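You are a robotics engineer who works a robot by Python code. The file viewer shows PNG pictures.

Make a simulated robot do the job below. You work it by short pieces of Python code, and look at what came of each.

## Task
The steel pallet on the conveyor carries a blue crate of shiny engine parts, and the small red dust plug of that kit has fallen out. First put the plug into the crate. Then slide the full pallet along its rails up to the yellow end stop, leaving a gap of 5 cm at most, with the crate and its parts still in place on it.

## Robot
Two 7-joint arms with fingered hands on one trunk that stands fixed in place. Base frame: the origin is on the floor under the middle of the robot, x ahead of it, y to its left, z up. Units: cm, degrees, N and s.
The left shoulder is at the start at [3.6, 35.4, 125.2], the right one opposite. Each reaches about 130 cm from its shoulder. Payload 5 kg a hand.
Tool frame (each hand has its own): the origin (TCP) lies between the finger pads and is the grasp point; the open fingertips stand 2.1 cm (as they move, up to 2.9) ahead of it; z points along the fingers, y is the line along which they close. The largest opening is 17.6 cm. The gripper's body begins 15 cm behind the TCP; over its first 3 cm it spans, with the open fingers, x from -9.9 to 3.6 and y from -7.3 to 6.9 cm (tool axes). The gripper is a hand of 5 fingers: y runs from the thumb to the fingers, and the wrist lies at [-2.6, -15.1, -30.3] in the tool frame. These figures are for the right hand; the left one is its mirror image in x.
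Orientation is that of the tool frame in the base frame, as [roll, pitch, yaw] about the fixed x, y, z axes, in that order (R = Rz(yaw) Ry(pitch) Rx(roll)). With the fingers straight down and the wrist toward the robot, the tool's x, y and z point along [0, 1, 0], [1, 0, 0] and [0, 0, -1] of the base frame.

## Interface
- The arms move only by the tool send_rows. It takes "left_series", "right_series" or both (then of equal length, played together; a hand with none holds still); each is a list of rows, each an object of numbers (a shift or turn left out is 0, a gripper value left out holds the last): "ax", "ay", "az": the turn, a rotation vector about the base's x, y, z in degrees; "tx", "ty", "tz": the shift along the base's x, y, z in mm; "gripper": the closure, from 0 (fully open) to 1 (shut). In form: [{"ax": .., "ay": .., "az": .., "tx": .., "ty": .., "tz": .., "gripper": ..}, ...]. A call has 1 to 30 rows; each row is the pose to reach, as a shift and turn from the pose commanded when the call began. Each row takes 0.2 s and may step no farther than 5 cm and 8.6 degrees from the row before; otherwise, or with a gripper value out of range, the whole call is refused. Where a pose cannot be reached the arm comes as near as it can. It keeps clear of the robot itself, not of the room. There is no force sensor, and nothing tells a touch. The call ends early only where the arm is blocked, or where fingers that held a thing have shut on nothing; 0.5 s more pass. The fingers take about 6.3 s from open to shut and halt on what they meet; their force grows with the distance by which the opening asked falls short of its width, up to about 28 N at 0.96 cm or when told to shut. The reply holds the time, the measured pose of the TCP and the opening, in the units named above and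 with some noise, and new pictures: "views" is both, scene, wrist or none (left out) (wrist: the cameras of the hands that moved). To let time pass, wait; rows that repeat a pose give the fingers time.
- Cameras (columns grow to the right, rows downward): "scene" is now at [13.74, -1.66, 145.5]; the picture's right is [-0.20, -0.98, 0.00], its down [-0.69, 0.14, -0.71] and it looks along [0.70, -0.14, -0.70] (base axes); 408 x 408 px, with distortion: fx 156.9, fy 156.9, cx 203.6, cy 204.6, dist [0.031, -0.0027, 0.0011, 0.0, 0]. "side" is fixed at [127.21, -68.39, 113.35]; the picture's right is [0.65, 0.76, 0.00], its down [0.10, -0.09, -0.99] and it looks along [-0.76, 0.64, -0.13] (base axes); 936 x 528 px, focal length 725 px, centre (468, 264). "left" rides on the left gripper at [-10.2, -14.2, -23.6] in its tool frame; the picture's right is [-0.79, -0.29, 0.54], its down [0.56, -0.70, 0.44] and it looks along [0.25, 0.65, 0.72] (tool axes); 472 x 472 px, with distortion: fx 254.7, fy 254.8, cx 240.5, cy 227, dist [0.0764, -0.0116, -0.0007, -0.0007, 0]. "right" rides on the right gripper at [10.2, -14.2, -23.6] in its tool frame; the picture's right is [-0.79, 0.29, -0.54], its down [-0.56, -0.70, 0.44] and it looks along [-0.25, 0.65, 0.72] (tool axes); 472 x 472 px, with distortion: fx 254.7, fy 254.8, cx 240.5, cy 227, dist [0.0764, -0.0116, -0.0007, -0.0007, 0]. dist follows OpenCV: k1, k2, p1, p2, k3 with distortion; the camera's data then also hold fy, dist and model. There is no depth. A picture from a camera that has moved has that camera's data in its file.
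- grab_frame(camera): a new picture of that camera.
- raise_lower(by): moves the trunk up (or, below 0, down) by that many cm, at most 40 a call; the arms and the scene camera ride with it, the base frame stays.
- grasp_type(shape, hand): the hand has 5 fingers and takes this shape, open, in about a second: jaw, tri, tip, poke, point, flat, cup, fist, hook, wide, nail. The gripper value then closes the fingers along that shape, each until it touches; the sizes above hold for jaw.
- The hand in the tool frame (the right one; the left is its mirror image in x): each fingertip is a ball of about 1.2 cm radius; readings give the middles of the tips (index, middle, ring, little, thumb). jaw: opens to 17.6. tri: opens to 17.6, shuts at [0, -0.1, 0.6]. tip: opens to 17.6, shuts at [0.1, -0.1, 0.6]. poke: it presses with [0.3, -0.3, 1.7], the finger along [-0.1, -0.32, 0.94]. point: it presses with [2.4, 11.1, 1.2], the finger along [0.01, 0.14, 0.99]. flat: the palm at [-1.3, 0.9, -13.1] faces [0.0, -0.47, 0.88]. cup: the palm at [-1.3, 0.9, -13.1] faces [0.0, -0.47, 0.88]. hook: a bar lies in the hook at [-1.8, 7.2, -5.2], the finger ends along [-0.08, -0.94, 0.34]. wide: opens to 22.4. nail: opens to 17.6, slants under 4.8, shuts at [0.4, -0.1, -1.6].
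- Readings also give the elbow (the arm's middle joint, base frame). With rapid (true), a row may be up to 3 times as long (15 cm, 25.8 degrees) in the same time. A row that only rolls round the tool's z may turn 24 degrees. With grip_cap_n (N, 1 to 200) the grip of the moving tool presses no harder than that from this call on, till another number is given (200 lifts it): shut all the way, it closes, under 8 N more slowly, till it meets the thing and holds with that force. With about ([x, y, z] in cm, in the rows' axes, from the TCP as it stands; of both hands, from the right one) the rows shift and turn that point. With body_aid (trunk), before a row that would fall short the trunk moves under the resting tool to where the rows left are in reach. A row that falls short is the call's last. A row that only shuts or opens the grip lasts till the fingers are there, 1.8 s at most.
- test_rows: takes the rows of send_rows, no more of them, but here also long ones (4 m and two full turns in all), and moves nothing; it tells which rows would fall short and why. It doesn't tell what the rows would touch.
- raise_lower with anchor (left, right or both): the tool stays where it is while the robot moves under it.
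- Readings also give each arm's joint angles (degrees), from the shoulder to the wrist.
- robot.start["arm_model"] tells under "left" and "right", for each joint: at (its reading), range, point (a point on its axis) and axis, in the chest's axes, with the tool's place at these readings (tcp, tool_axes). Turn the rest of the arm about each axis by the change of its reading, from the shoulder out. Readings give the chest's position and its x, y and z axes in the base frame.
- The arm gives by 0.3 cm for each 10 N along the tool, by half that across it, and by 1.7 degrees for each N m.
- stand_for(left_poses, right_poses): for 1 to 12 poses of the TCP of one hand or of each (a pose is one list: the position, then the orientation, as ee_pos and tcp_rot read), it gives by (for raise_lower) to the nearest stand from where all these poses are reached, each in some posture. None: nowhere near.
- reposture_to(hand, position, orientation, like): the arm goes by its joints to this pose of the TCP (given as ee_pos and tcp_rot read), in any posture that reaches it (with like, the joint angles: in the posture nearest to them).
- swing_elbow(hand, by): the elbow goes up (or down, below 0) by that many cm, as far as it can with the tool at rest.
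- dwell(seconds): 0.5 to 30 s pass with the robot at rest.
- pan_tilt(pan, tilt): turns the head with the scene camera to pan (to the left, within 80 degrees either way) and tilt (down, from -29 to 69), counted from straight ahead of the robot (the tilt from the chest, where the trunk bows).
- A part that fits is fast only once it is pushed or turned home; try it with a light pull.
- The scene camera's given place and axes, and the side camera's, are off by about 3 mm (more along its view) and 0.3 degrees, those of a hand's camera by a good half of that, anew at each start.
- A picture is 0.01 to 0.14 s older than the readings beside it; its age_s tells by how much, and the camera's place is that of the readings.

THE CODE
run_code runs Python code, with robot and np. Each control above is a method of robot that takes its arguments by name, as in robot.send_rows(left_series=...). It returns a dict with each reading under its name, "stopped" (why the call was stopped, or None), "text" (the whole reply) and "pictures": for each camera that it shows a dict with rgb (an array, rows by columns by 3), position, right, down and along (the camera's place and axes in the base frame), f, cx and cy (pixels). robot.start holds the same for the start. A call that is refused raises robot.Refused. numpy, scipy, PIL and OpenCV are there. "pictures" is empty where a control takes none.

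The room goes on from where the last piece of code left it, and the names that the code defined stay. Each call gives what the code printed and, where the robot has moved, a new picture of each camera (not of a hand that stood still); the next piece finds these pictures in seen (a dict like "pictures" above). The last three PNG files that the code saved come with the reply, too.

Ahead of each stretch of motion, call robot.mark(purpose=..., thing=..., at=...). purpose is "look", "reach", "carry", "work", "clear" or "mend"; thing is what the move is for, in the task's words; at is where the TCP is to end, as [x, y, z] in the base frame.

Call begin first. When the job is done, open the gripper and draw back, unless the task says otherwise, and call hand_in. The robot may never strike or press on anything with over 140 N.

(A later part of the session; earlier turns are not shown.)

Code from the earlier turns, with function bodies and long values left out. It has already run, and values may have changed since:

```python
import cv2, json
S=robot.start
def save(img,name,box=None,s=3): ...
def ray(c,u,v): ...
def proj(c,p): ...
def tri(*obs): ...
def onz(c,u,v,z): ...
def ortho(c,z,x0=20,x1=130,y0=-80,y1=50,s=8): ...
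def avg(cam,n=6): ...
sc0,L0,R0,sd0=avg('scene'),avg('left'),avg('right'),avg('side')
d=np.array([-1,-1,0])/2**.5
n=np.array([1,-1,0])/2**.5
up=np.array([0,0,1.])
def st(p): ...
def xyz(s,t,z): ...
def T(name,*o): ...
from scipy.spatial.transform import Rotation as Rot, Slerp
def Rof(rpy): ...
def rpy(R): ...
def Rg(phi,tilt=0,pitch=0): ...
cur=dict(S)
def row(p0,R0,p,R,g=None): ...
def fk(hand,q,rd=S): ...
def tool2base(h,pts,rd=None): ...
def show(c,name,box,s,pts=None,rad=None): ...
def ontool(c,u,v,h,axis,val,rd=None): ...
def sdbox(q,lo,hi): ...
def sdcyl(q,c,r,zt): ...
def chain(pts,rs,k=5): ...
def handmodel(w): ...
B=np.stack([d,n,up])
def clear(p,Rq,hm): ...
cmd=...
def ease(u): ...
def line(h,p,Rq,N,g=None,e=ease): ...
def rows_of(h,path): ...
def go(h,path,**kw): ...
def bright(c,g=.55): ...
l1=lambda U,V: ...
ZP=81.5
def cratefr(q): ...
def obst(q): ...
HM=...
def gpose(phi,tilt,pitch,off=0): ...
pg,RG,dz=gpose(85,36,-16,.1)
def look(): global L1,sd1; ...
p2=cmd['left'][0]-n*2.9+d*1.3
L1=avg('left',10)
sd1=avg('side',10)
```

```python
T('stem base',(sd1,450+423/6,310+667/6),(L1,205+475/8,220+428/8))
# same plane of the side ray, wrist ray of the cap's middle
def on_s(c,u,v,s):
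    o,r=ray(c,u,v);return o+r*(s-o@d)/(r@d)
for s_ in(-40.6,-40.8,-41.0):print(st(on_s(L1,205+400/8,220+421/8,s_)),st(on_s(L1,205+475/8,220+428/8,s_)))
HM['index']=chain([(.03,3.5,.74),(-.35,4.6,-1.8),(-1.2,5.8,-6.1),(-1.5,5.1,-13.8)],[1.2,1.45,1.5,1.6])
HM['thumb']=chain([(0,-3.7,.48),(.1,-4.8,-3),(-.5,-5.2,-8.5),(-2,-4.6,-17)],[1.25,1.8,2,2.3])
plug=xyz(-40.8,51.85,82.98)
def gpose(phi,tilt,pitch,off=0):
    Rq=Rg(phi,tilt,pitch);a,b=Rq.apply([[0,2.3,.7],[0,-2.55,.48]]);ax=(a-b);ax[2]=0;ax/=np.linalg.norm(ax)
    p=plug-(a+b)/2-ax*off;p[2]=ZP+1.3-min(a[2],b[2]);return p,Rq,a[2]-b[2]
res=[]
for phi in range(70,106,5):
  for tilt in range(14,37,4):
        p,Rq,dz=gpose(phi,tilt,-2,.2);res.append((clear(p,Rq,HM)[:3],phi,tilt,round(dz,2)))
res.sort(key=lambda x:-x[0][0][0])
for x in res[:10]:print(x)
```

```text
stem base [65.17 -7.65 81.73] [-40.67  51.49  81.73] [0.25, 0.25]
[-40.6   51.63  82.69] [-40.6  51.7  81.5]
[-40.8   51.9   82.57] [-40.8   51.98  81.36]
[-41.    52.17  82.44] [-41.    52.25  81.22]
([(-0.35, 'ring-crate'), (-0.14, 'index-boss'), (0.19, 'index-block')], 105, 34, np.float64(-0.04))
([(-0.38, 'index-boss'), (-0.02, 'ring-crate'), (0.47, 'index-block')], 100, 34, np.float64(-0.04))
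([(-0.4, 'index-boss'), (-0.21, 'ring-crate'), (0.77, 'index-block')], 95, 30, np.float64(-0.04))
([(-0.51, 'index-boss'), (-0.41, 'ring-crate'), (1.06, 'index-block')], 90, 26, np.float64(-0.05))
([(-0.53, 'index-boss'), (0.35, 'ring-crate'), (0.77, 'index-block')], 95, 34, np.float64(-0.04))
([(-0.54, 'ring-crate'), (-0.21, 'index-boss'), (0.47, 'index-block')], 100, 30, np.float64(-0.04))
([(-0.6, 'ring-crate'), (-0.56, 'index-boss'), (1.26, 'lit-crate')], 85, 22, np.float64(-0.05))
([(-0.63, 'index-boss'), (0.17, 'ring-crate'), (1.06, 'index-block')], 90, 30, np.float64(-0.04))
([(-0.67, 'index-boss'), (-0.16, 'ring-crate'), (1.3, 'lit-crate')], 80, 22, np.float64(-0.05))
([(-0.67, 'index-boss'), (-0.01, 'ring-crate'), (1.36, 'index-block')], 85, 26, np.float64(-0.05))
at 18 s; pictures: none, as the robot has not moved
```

```python
plug=xyz(-40.6,51.6,82.85);ZP=81.45
res=[]
for phi in range(0,111,5):
  best=[]
  for tilt in range(6,41,3):
        p,Rq,dz=gpose(phi,tilt,-2,.2);best.append((clear(p,Rq,HM)[:3],phi,tilt,round(dz,2)))
  print(max(best,key=lambda x:x[0][0][0]))
```

```text
([(0.41, 'thumb-crate'), (2.46, 'index-boss'), (2.49, 'thumb-block')], 0, 39, np.float64(-0.04))
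([(0.75, 'thumb-crate'), (2.17, 'index-boss'), (2.82, 'thumb-block')], 5, 39, np.float64(-0.04))
([(1.01, 'thumb-crate'), (1.87, 'index-boss'), (2.85, 'ring-crate')], 10, 36, np.float64(-0.04))
([(1.28, 'thumb-crate'), (1.58, 'index-boss'), (2.32, 'ring-crate')], 15, 30, np.float64(-0.04))
([(1.3, 'index-boss'), (1.39, 'ring-crate'), (1.44, 'thumb-crate')], 20, 18, np.float64(-0.05))
([(1.02, 'index-boss'), (1.03, 'ring-crate'), (1.48, 'lit-crate')], 25, 15, np.float64(-0.05))
([(0.77, 'index-boss'), (0.86, 'ring-crate'), (1.31, 'lit-crate')], 30, 15, np.float64(-0.05))
([(0.54, 'index-boss'), (0.93, 'ring-crate'), (1.46, 'lit-crate')], 35, 18, np.float64(-0.05))
([(0.34, 'index-boss'), (1.73, 'ring-crate'), (2.19, 'lit-crate')], 40, 27, np.float64(-0.05))
([(0.17, 'index-boss'), (2.93, 'thumb-crate'), (3.28, 'ring-crate')], 45, 39, np.float64(-0.04))
([(-0.05, 'index-boss'), (2.98, 'mid-boss'), (3.2, 'thumb-crate')], 50, 39, np.float64(-0.04))
([(-0.31, 'index-boss'), (2.71, 'mid-boss'), (3.29, 'ring-crate')], 55, 39, np.float64(-0.04))
([(-0.58, 'index-boss'), (1.54, 'ring-crate'), (1.98, 'lit-crate')], 60, 27, np.float64(-0.05))
([(-0.7, 'index-boss'), (-0.64, 'ring-crate'), (0.39, 'lit-crate')], 65, 12, np.float64(-0.05))
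([(-0.69, 'ring-crate'), (-0.68, 'index-boss'), (0.36, 'lit-crate')], 70, 12, np.float64(-0.05))
([(-0.63, 'index-boss'), (-0.53, 'ring-crate'), (0.63, 'lit-crate')], 75, 15, np.float64(-0.05))
([(-0.61, 'index-boss'), (-0.6, 'ring-crate'), (0.88, 'lit-crate')], 80, 18, np.float64(-0.05))
([(-0.61, 'ring-crate'), (-0.58, 'index-boss'), (1.11, 'lit-crate')], 85, 21, np.float64(-0.05))
([(-0.58, 'ring-crate'), (-0.5, 'index-boss'), (1.28, 'index-block')], 90, 24, np.float64(-0.05))
([(-0.47, 'index-boss'), (-0.09, 'ring-crate'), (0.99, 'index-block')], 95, 30, np.float64(-0.04))
([(-0.43, 'index-boss'), (-0.04, 'ring-crate'), (0.71, 'index-block')], 100, 33, np.float64(-0.04))
([(-0.34, 'index-boss'), (0.01, 'ring-crate'), (0.44, 'index-block')], 105, 36, np.float64(-0.04))
([(-0.18, 'index-boss'), (0.05, 'ring-crate'), (0.2, 'index-block')], 110, 39, np.float64(-0.04))
at 18 s; pictures: none, as the robot has not moved
```

```python
pg,RG,dz=gpose(35,22,-2,0);print(pg,dz,clear(pg,RG,HM)[:3])
N=14;path=line('left',pg,RG,N,e=lambda u:ease(min(1,u*1.15)))
path=[(p+up*1.8*np.sin(np.pi*(i+1)/N)**1.2 if i<N-1 else p,Rq,g) for i,(p,Rq,g) in enumerate(path)]
ok=True
for p,Rq,g in path:
    m=np.vstack([HM['index'],HM['thumb']]);q=(Rq.apply(m[:,:3])+p)@B.T
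    cp=(sdcyl(q,st(plug)[:2],1.2,82.95)-m[:,3]).min();c=clear(p,Rq,HM);print(c[:2],round(cp,2),(q[:,2]-m[:,3]).min().round(2));ok&=cp>.1 and c[0][0]>.1
t=robot.test_rows(left_series=rows_of('left',path))['text'];print(t)
if ok and t.startswith('every'):
    robot.mark(purpose='mend',thing='red dust plug',at=pg.round(1).tolist())
    go('left',path);look()
```

```text
[64.95799105 -7.84228294 83.32420935] -0.046918676733067266 [(0.41, 'index-boss'), (1.43, 'ring-crate'), (1.91, 'lit-crate')]
[(1.01, 'index-boss'), (1.5, 'index-block')] 0.81 81.67
[(1.12, 'index-boss'), (1.75, 'index-block')] 1.02 82.06
[(1.12, 'index-boss'), (2.08, 'index-block')] 1.22 82.45
[(1.07, 'index-boss'), (2.37, 'ring-crate')] 1.39 82.8
[(0.93, 'index-boss'), (2.46, 'ring-crate')] 1.52 83.08
[(0.79, 'index-boss'), (2.45, 'ring-crate')] 1.59 83.26
[(0.64, 'index-boss'), (2.33, 'ring-crate')] 1.61 83.33
[(0.51, 'index-boss'), (2.13, 'ring-crate')] 1.58 83.29
[(0.4, 'index-boss'), (1.94, 'ring-crate')] 1.51 83.12
[(0.35, 'index-boss'), (1.78, 'ring-crate')] 1.43 82.86
[(0.37, 'index-boss'), (1.65, 'ring-crate')] 1.3 82.54
[(0.4, 'index-boss'), (1.55, 'ring-crate')] 1.17 82.17
[(0.41, 'index-boss'), (1.47, 'ring-crate')] 1.13 81.81
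[(0.41, 'index-boss'), (1.43, 'ring-crate')] 1.13 81.51
every row is in reach
left fingertips at the last pose, as now bent (base frame): [[64.5, -11.3, 82.8], [63.4, -6.5, 91.5], [65.5, -6.2, 93.9], [66.9, -6.3, 95.7], [65.7, -4.2, 82.7]]
time: 21.4
left_ee_pos: [64.85, -7.93, 84.08]
left_tcp_rot: [177.1, -22.0, -9.5]
left_width: 4.99
left_shape: tip
left_fingertips: [[-0.79, 3.18, 0.75], [2.26, -0.83, -8.26], [4.28, -1.32, -9.69], [6.35, -1.39, -10.72], [-0.05, -3.73, 0.48]]
left_joint angles: [93.2, 26.1, -104.2, 110.5, 70.9, -33.1, -14.4]
left_elbow: [50.13, 54.12, 124.02]
left joints allow a turn about the tool's z of: [180.0, -150.0]
chest position: [3.41, -0.0, 125.38]
chest axes: [[0.997, 0.0, -0.0779], [0.0, 1.0, 0.0], [0.0779, 0.0, 0.997]] 
stopped None
aim [64.96 -7.84 83.32] [178. -22. -10.] err [-0.11 -0.09  0.76] [-0.82  0.14  0.16]
[array([-37.33,  52.91,  83.24]), array([-43.38,  49.48,  83.44]), array([-40.6 ,  51.6 ,  82.85])]
at 21 s; pictures: scene, left, side, a.png, b.png
```

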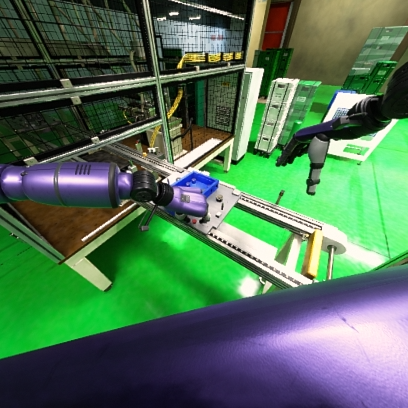

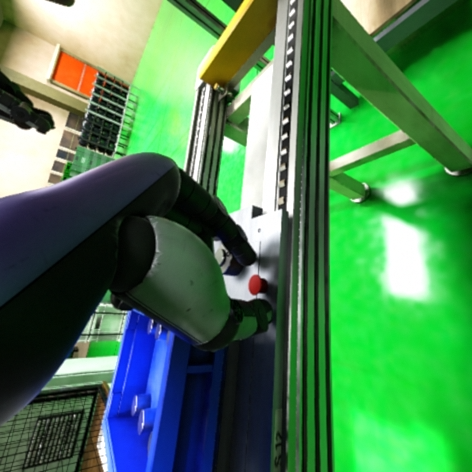

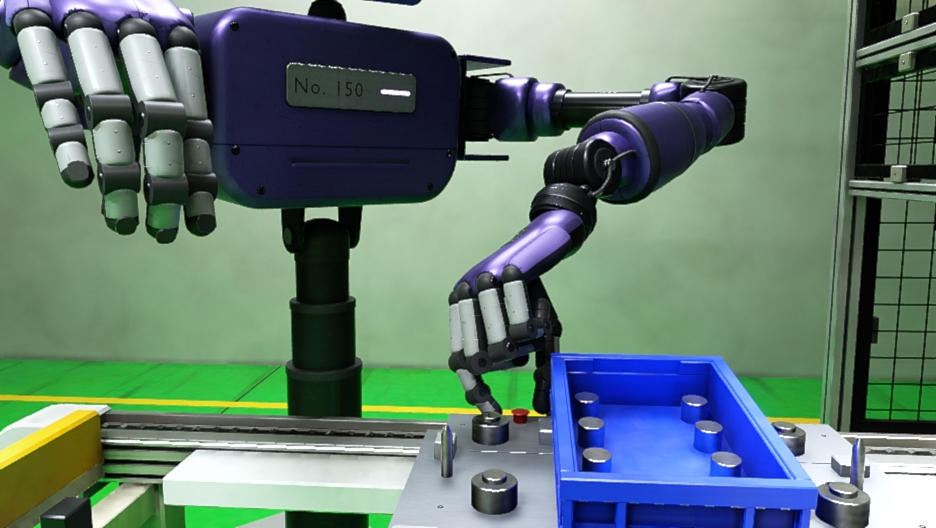

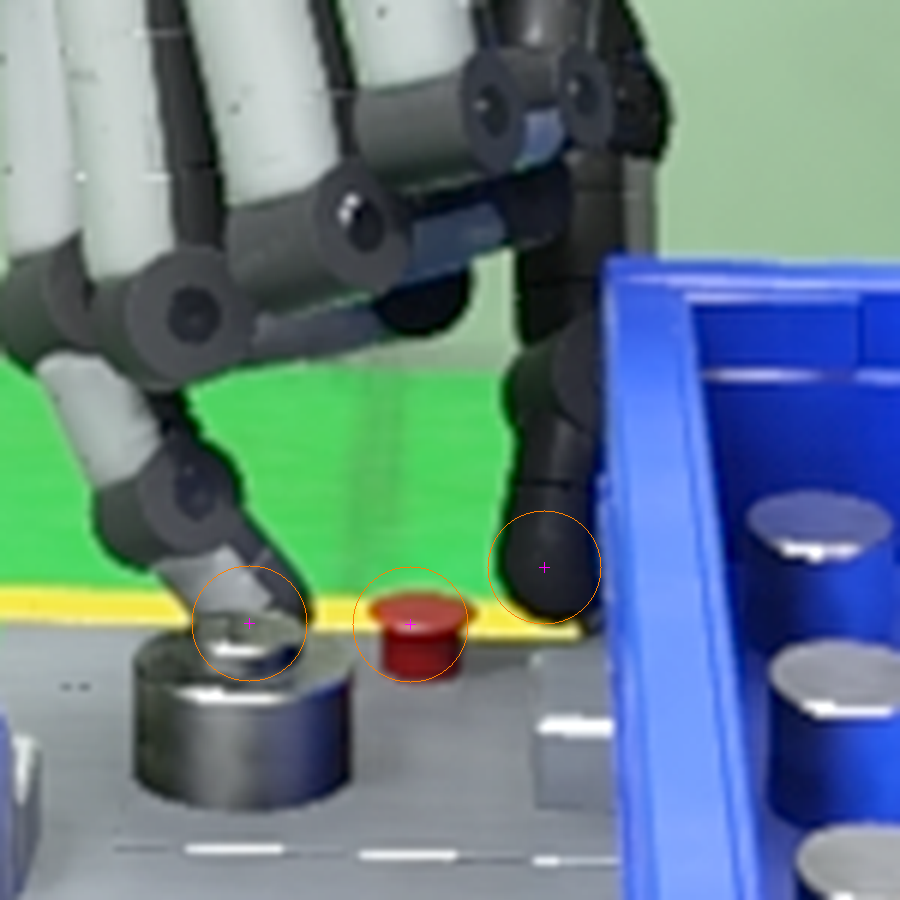

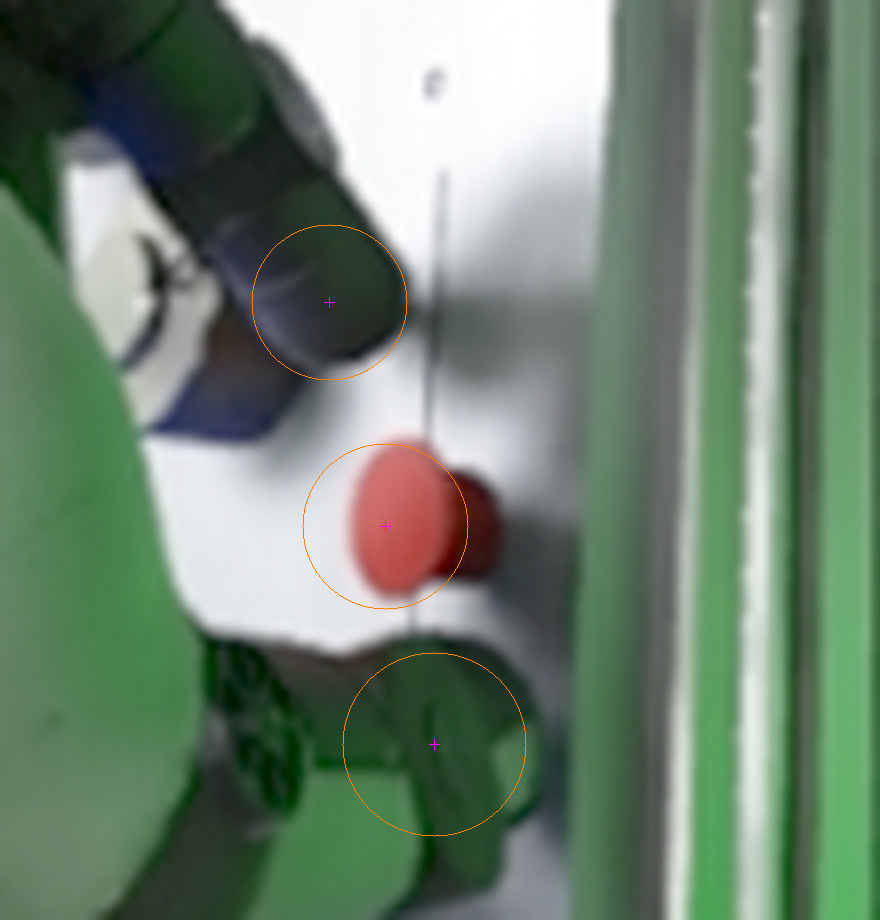

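```python
L1=avg('left',8);sd1=avg('side',8);sc1=avg('scene',8);R1=avg('right',8)
print(L1['position'],tool2base('left',[-10.2,-14.2,-23.6]), 'start',L0['position'],tool2base('left',[-10.2,-14.2,-23.6],S))
def shift(a,b,box):
    f=lambda c:cv2.cvtColor(c['rgb'][box[1]:box[3],box[0]:box[2]],cv2.COLOR_RGB2GRAY).astype(np.float32)
    W=np.eye(2,3,dtype=np.float32);_,W=cv2.findTransformECC(f(a),f(b),W,cv2.MOTION_TRANSLATION);return W[:,2].round(2)
for nm,box in dict(crate_nl=(690,345,740,390),crate_fr=(540,465,600,520),crate_fl=(780,470,822,510),boss=(465,462,525,520),part=(572,412,610,450),stop=(50,400,120,460)).items():print(nm,shift(sd0,sd1,box))
show(bright(sd1,.6),'a.png',(430,60,900,440),2)
show(bright(sc1,.8),'b.png',(120,150,250,260),8)
show(bright(R1,.7),'c.png',(0,0,200,260),4)
print(cur['right_ee_pos'],cur['right_tcp_rot'])
T('plug',(sd1,450+422/6,310+611/6),(L1,205+401/8,220+518/8))
```

```text
[ 49.65  10.21 101.36] [ 49.61729578  10.20869085 101.44642209] start [ 55.37   6.03 133.77] [ 55.17782398   6.00523187 133.87      ]
crate_nl [-0.02  0.14]
crate_fr [0.01 0.1 ]
crate_fl [ 0.06 -0.02]
boss [ 0.11 -0.02]
part [0.19 0.24]
stop [-0.01 -0.  ]
[59.59, -49.02, 109.28] [-179.9, 0.0, 90.3]
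plug [64.87 -7.37 82.99] [-40.66  51.08  82.99] [0.17, 0.17]
at 21 s; pictures: a.png, b.png, c.png
```

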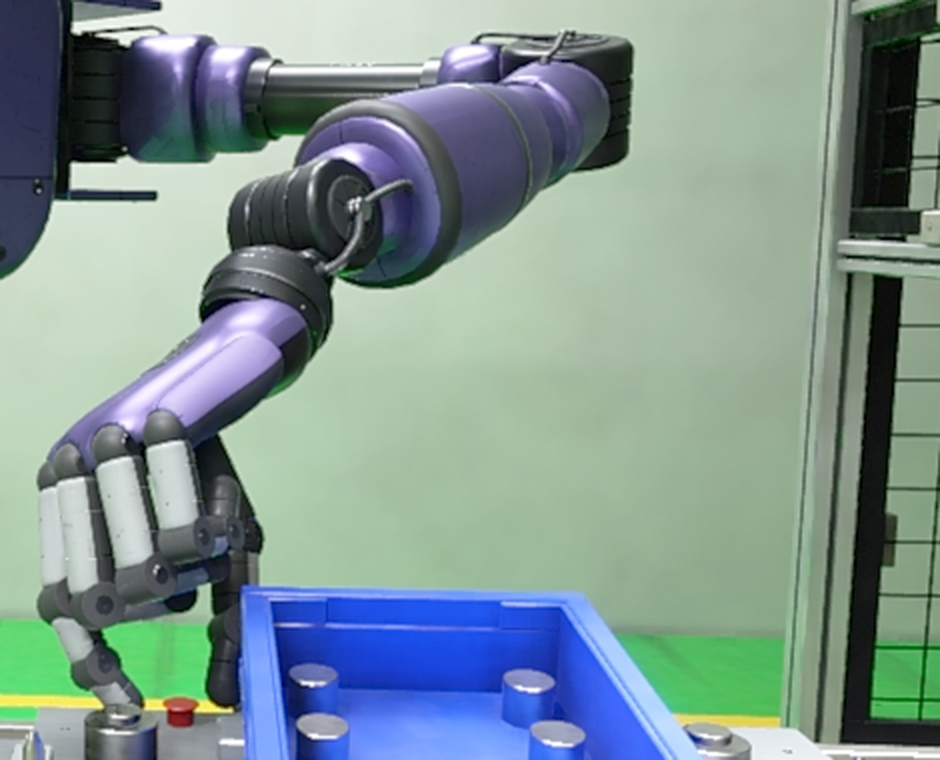

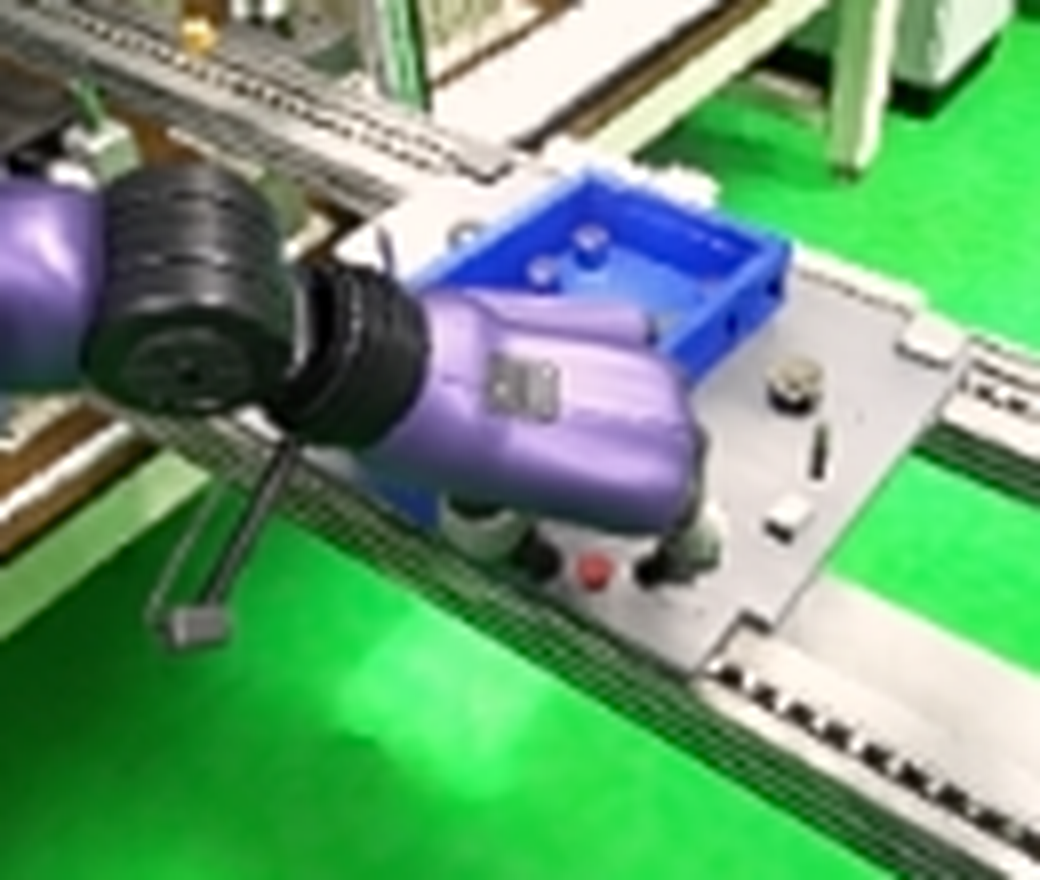

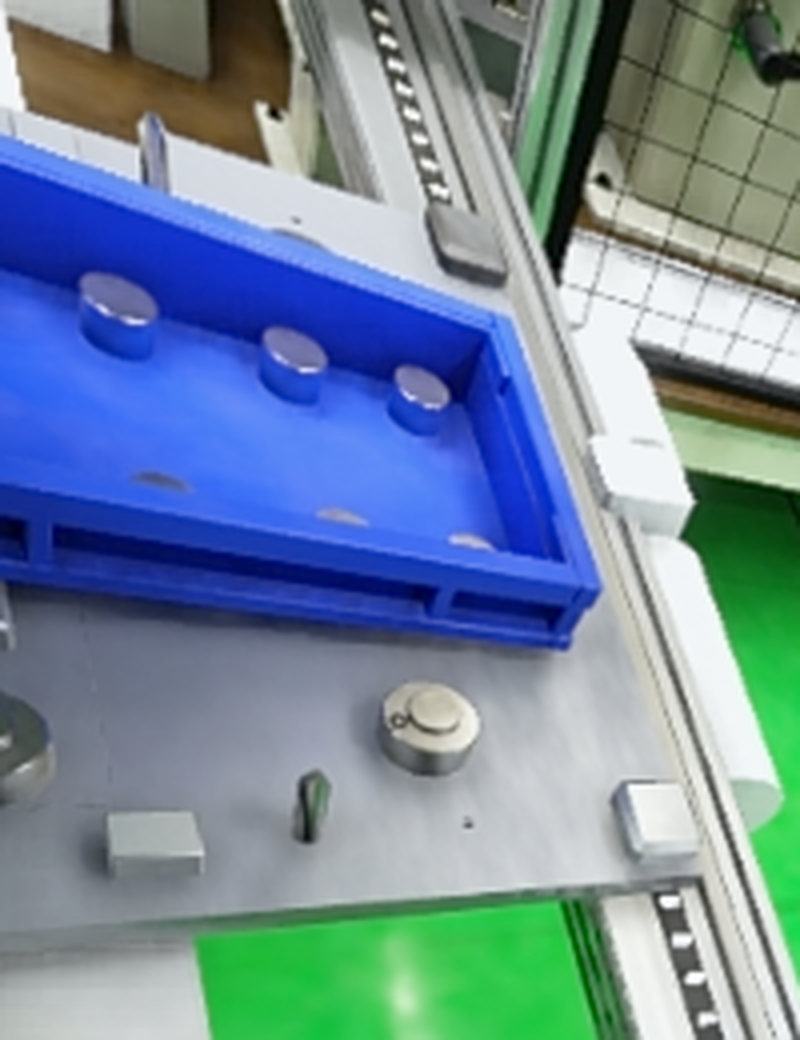

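```python
plug=xyz(-40.55,51.25,82.9)
RG=Rg(35,45,-2);a,b=RG.apply([[-.1,2.3,.7],[0,-2.5,.48]]);pg=plug-(a+b)/2;pg[2]=83.08-(a[2]+b[2])/2
print(pg,clear(pg,RG,HM)[:3])
N=7;path=line('left',pg,RG,N)
zs=[84.2,84.5,84.5,84.4,84.2,83.95,pg[2]+.2]
path=[(np.array([p[0],p[1],z]),Rq,(.815 if i>=N-2 else None)) for i,((p,Rq,g),z) in enumerate(zip(path,zs))]+[(pg,RG,.815)]
t=robot.test_rows(left_series=rows_of('left',path))['text'];print(t)
if t.startswith('every'):
    robot.mark(purpose='reach',thing='red dust plug',at=pg.round(1).tolist())
    go('left',path);look()
```

```text
[64.52040713 -7.57749565 83.53476196] [(0.74, 'index-boss'), (2.51, 'thumb-crate'), (4.33, 'ring-crate')]
every row is in reach
left fingertips at the last pose, as now bent (base frame): [[63.7, -10.7, 82.6], [60.4, -5.7, 91.0], [61.0, -5.3, 93.4], [61.6, -5.2, 95.6], [65.5, -4.0, 83.1]]
time: 23.5
left_ee_pos: [64.45, -7.57, 83.72]
left_tcp_rot: [177.7, -45.0, -9.8]
left_width: 3.78
left_shape: tip
left_fingertips: [[-0.39, 2.85, 0.58], [1.79, -0.58, -8.6], [4.36, -1.27, -9.99], [6.38, -1.29, -11.17], [0.05, -2.75, 0.5]]
left_joint angles: [79.3, 30.5, -98.6, 123.0, 23.9, -42.7, 1.1]
left_elbow: [46.92, 57.4, 113.27]
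left joints allow a turn about the tool's z of: [130.0, -150.0]
chest position: [3.42, 0.06, 125.07]
chest axes: [[0.9969, 0.0, -0.0791], [0.0, 1.0, 0.0], [0.0791, 0.0, 0.9969]] 
stopped None
aim [64.52 -7.58 83.53] [178. -45. -10.] err [-0.07  0.01  0.19] [-0.21  0.04 -0.01]
[array([-37.9 ,  52.62,  83.12]), array([-42.72,  49.73,  83.32]), array([-40.55,  51.25,  82.9 ])]
at 23 s; pictures: scene, left, side, a.png, b.png
```

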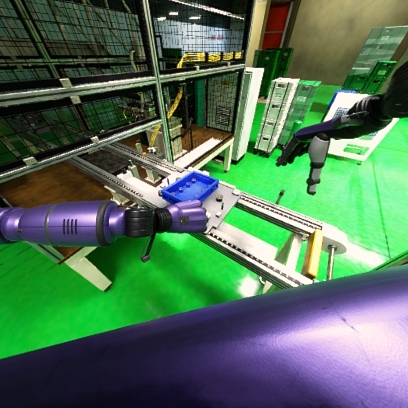

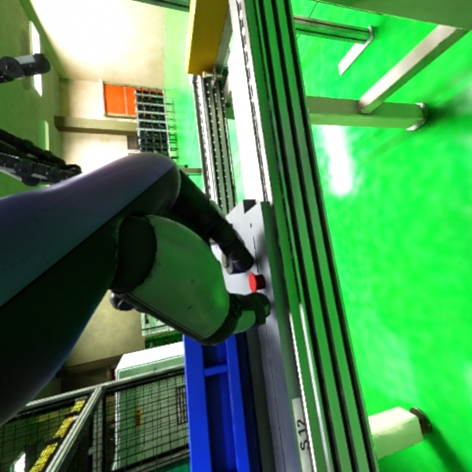

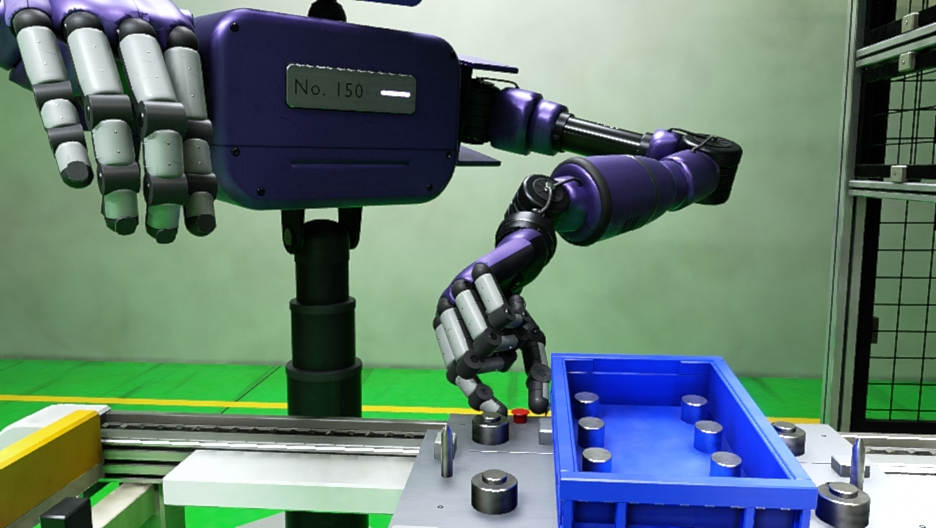

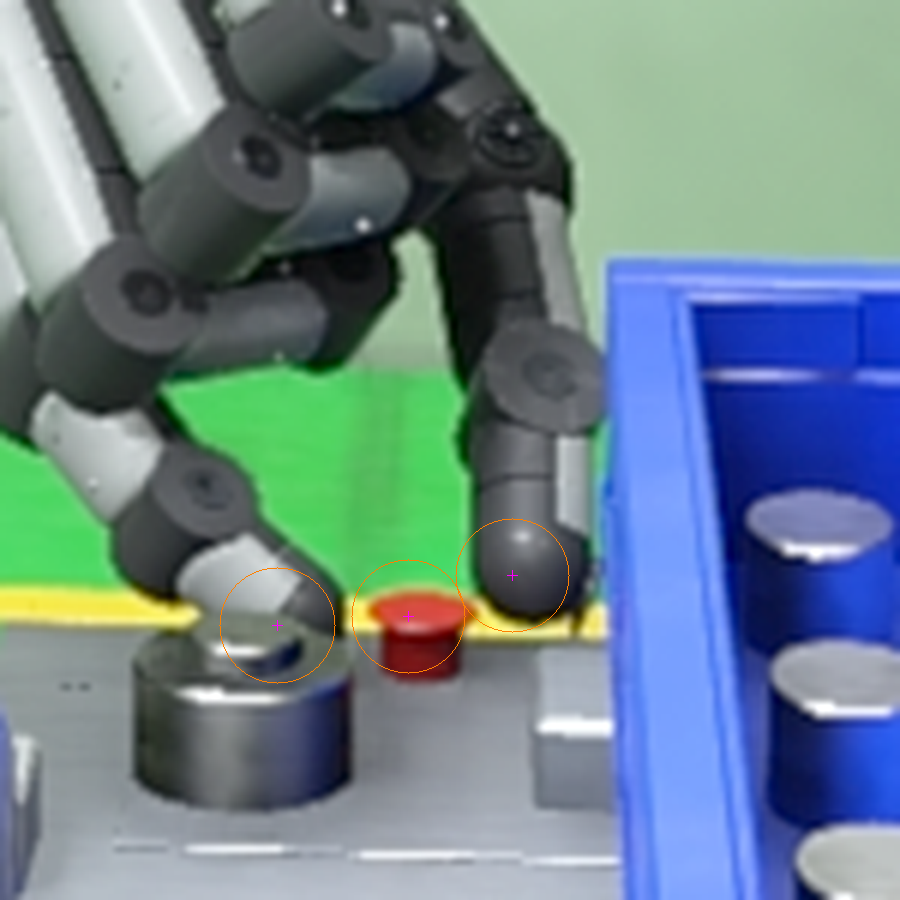

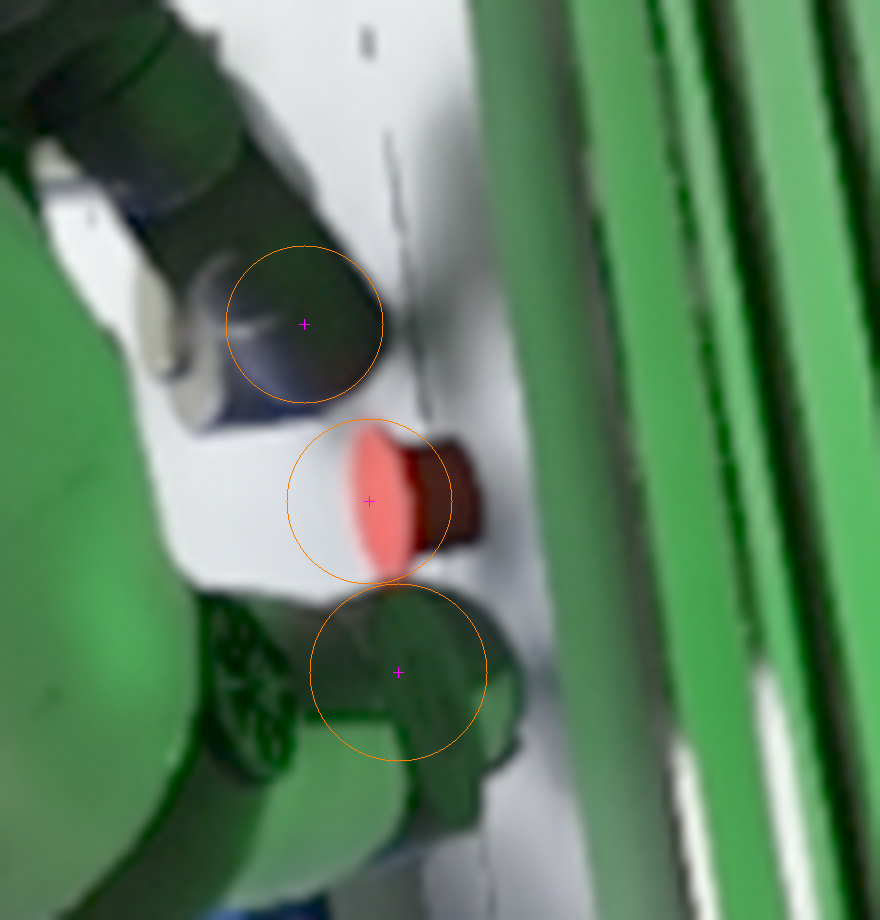

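```python
it=pg+RG.apply([-.1,2.6,.65]);ya=RG.apply([0,1,0]);axh=np.cross(ya,up);axh/=np.linalg.norm(axh)
dR=Rot.from_rotvec(axh*1.5,degrees=True);RG2=dR*RG;pg2=it+dR.apply(pg-it)
print([st(pg2+RG2.apply(v)) for v in([-.1,2.3,.7],[0,-2.5,.48])])
go('left',[(pg2,RG2,None),(pg2,RG2,1.0)],grip_cap_n=5);look()
```

```text
[array([-38.57,  52.61,  83.02]), array([-42.53,  49.89,  83.  ])]
time: 26.6
left_ee_pos: [64.41, -7.47, 83.56]
left_tcp_rot: [175.9, -45.1, -8.7]
left_width: 2.92
left_shape: tip
left_fingertips: [[-0.16, 2.44, 0.57], [1.62, -0.56, -9.95], [4.31, -0.85, -11.23], [6.52, -1.04, -12.09], [-0.03, -2.22, 0.34]]
left_joint angles: [78.2, 31.2, -98.1, 123.1, 22.7, -41.4, 1.4]
left_elbow: [46.23, 58.32, 112.58]
left joints allow a turn about the tool's z of: [130.0, -150.0]
chest position: [3.43, 0.05, 125.06]
chest axes: [[0.9969, 0.0, -0.0791], [0.0, 1.0, 0.0001], [0.0791, -0.0001, 0.9969]] 
stopped None
aim [64.52 -7.57 83.47] [175.9 -44.9  -8.5] err [-0.11  0.1   0.09] [-0.01 -0.16 -0.18]
[array([-38.37,  52.43,  83.17]), array([-42.22,  49.8 ,  83.19]), array([-40.55,  51.25,  82.9 ])]
at 27 s; pictures: scene, left, side, a.png, b.png
```

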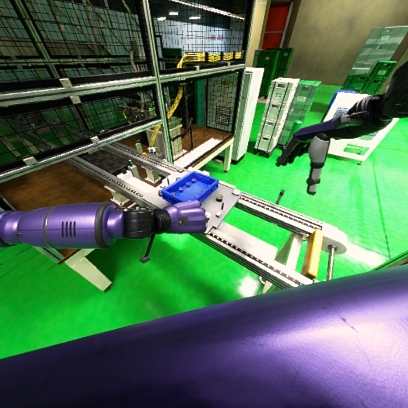

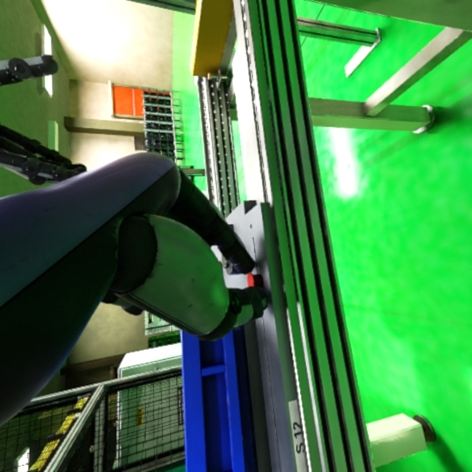

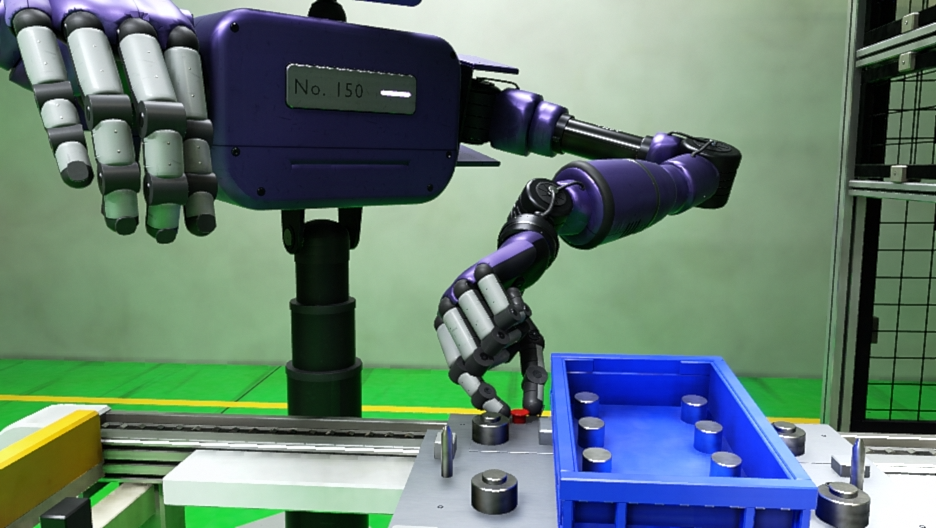

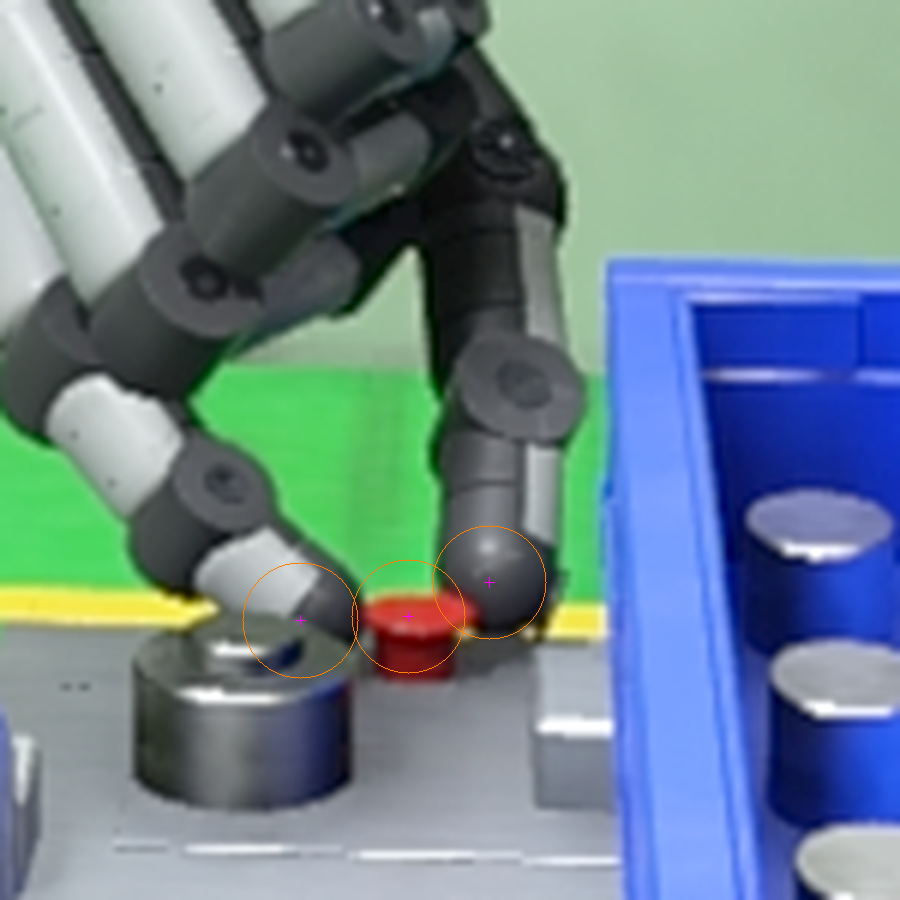

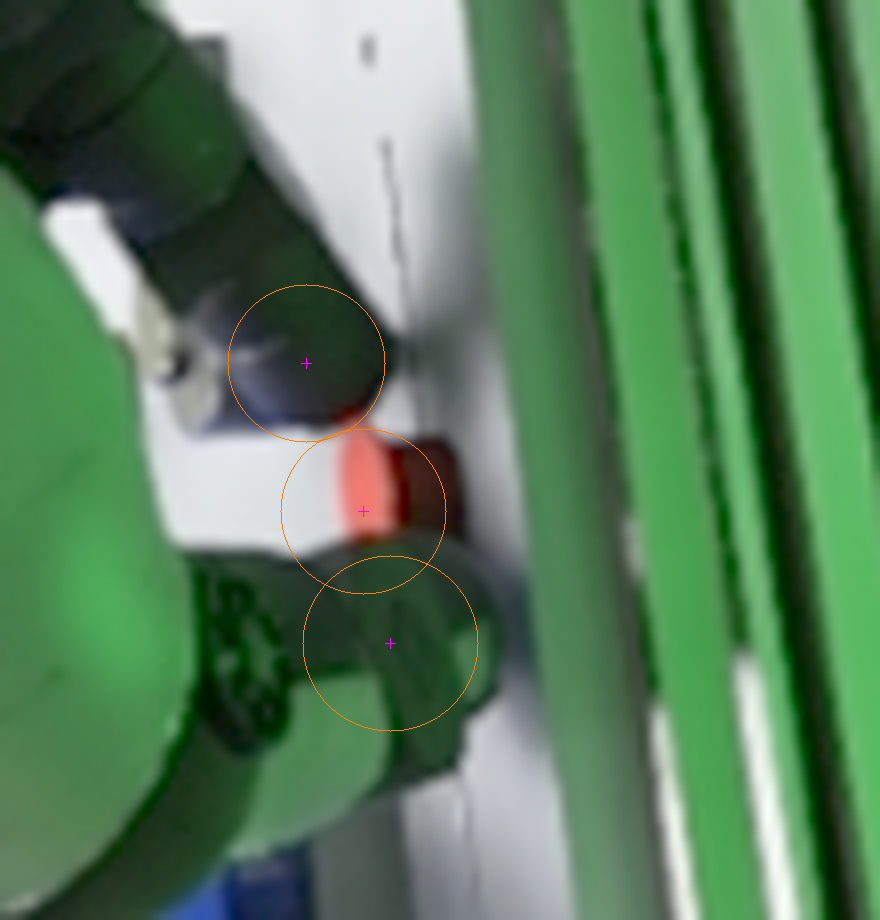

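```python
robot.mark(purpose='carry',thing='red dust plug',at=xyz(-54.5,71,85.5).round(1).tolist())
go('left',[(pg2+up*z,RG2,None) for z in(.4,1.1,1.9,2.6,3.2)]);look()
Lp=lambda U,V:(L0,260+U/5,80+V/5)
parts=[]
for nm,a,b in[('r1',(380+826/4,330+270/4),(810,714)),('r2',(380+846/4,330+371/4),(846,550)),('r3',(380+868/4,330+496/4),(880,396)),('l1',(650+176/4,330+282/4),(427,688)),('l2',(650+235/4,330+387/4),(472,548)),('l3',(650+305/4,330+517/4),(516,420))]:
    parts.append(T(nm,(sd0,*a),Lp(*b)))
parts.append(T('l4',(R0,104,96.5),Lp(551,313)))
parts.append(onz(*Lp(908,270),parts[-1][2]));print(st(parts[-1]))
T('r2 base',(sd0,380+846/4,330+452/4),Lp(840,583));T('l2 base',(sd0,650+232/4,330+468/4),Lp(477,577))
```

```text
time: 27.7
left_ee_pos: [64.4, -7.53, 85.99]
left_tcp_rot: [175.8, -45.1, -8.5]
left_width: 1.51
left_shape: tip
left_fingertips: [[-0.11, 2.03, 0.66], [1.64, -0.69, -8.18], [4.42, -1.28, -9.76], [6.39, -1.44, -10.78], [-0.04, -2.02, 0.5]]
left_joint angles: [80.5, 31.3, -97.4, 124.1, 25.6, -42.2, 1.2]
left_elbow: [46.66, 58.22, 114.56]
left joints allow a turn about the tool's z of: [130.0, -150.0]
chest position: [3.43, 0.06, 125.06]
chest axes: [[0.9969, 0.0, -0.0791], [0.0, 1.0, 0.0], [0.0791, 0.0, 0.9969]]
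stopped in row 4 (left hand): the held thing left the tool; the commanded pose is now the measured one 
stopped stopped in row 4 (left hand): the held thing left the tool; the commanded pose is now the measured one
aim [64.52 -7.57 86.67] [175.9 -44.9  -8.5] err [-0.12  0.04 -0.68] [-0.08 -0.15 -0.06]
[array([-38.72,  52.32,  85.55]), array([-42.06,  50.03,  85.51]), array([-40.55,  51.25,  82.9 ])]
r1 [75.32 -6.97 87.35] [-48.33  58.19  87.35] [0.01, 0.01]
r2 [ 80.   -11.66  86.78] [-48.32  64.81  86.78] [0.03, 0.03]
r3 [ 84.81 -16.5   86.18] [-48.3   71.64  86.18] [0.01, 0.01]
l1 [83.7   1.47 87.31] [-60.22  58.15  87.31] [0.02, 0.02]
l2 [88.51 -3.32 86.76] [-60.24  64.93  86.76] [0.03, 0.03]
l3 [93.3  -8.13 86.1 ] [-60.22  71.72  86.1 ] [0.05, 0.05]
l4 [ 97.53 -12.41  85.35] [-60.19  77.74  85.35] [0.16, 0.16]
[-48.37  77.97  85.35]
r2 base [ 80.1  -11.58  84.6 ] [-48.45  64.83  84.6 ] [0.05, 0.05]
l2 base [88.55 -3.17 84.59] [-60.37  64.86  84.59] [0.08, 0.08]
at 28 s; pictures: scene, left, side, a.png, b.png
```

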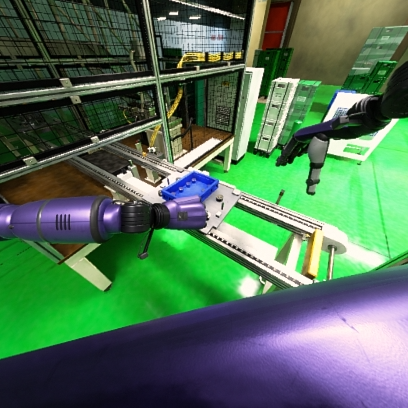

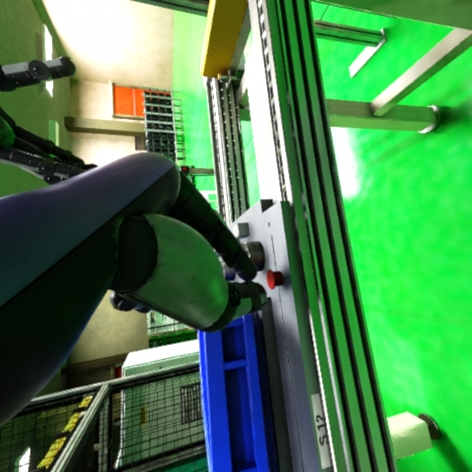

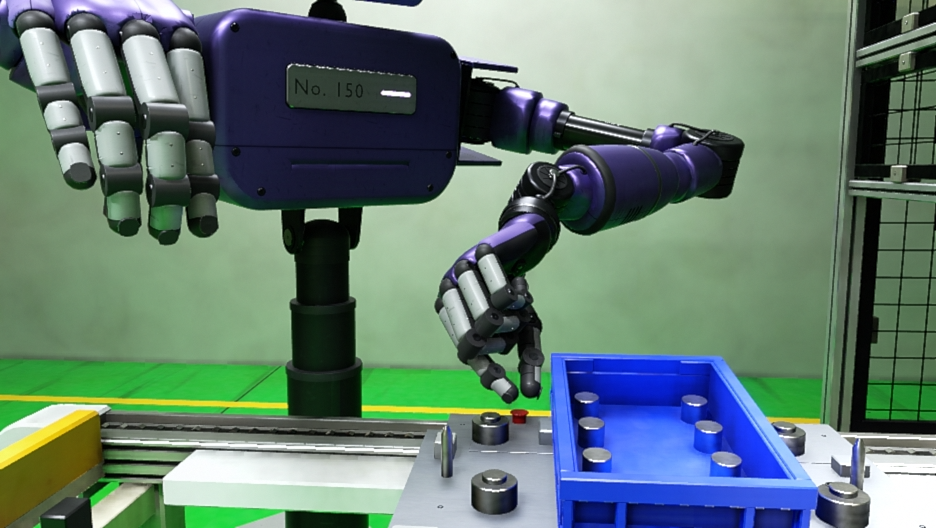

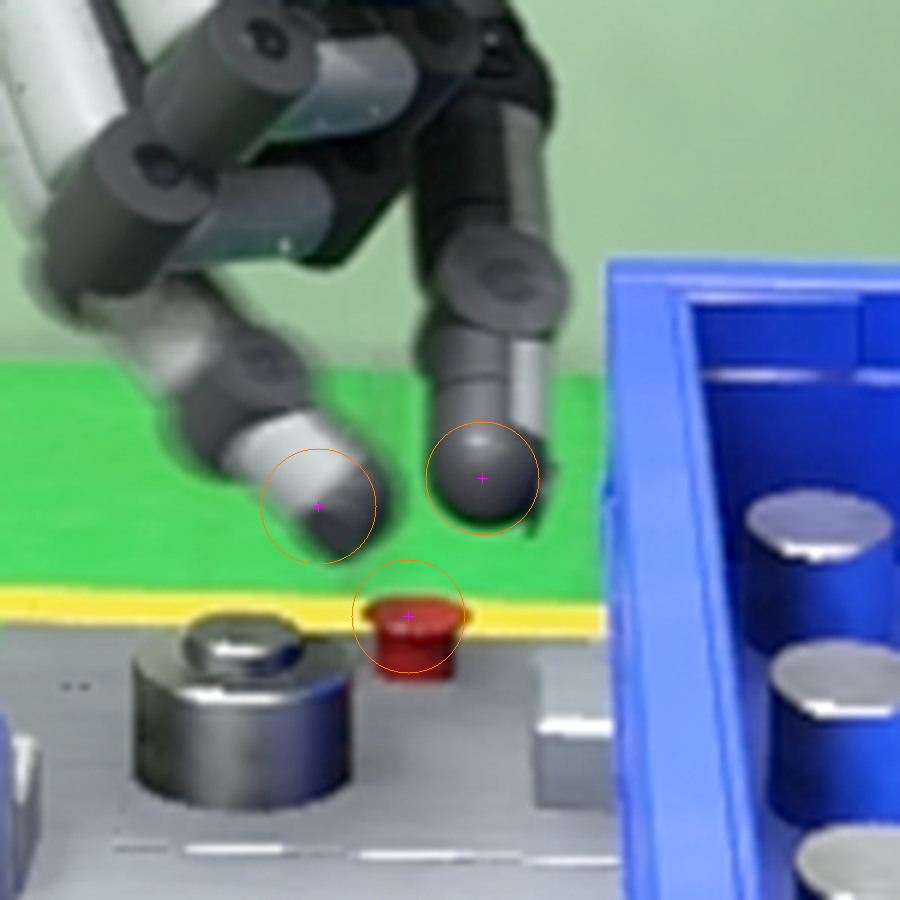

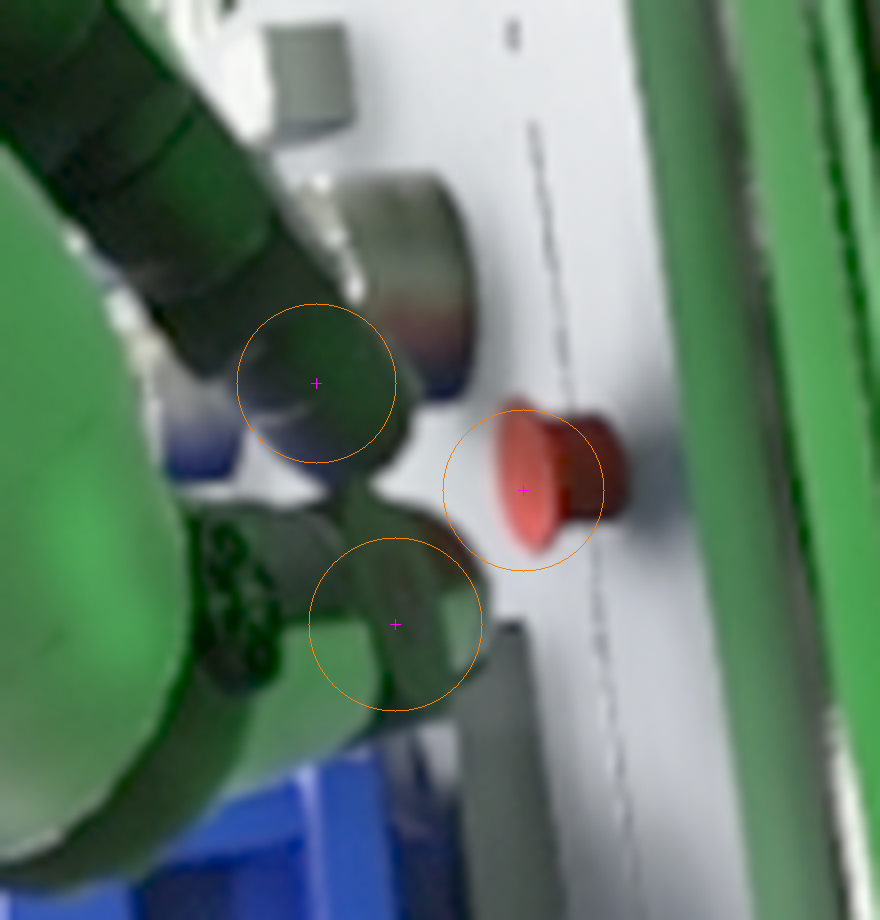

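```python
cmd['left']=(np.array(cur['left_ee_pos']),Rof(cur['left_tcp_rot']))
robot.mark(purpose='mend',thing='red dust plug',at=[65.0,-7.8,82.0])
r=robot.grasp_type(shape='nail',hand='left');cur.update(r);print(r['text']);look()
```

```text
time: 29.1
left_ee_pos: [64.44, -7.51, 86.04]
left_tcp_rot: [175.8, -45.1, -8.5]
left_width: 16.54
left_shape: nail
left_fingertips: [[0.01, 9.63, 0.64], [1.58, -0.58, -8.14], [4.42, -1.28, -9.76], [6.39, -1.44, -10.78], [-0.01, -9.68, 0.48]]
left_joint angles: [80.5, 31.3, -97.4, 124.1, 25.6, -42.2, 1.2]
left_elbow: [46.9, 58.13, 114.56]
right_ee_pos: [59.59, -48.83, 109.31]
right_tcp_rot: [-179.9, 0.0, 90.2]
right_width: 17.56
right_shape: jaw
right_fingertips: [[1.07, 9.95, 0.57], [-1.9, 9.96, 0.68], [-4.74, 10.14, -0.01], [-7.57, 9.83, -3.16], [0.06, -10.15, 0.41]]
right_joint angles: [4.6, 116.7, 8.3, 133.4, 84.7, -52.8, 55.7]
right_elbow: [6.67, -79.65, 148.16]
trunk travel left (down, up): [-41.0, 39.1]
chest position: [3.44, 0.04, 125.06]
chest axes: [[0.9969, 0.0, -0.0792], [0.0, 1.0, 0.0001], [0.0792, -0.0001, 0.9969]]
head pan, tilt: [-11.6, 43.8]
[array([-32.47,  56.58,  86.09]), array([-48.48,  45.83,  85.19]), array([-40.55,  51.25,  82.9 ])]
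at 30 s; pictures: scene, left, side, a.png, b.png
```

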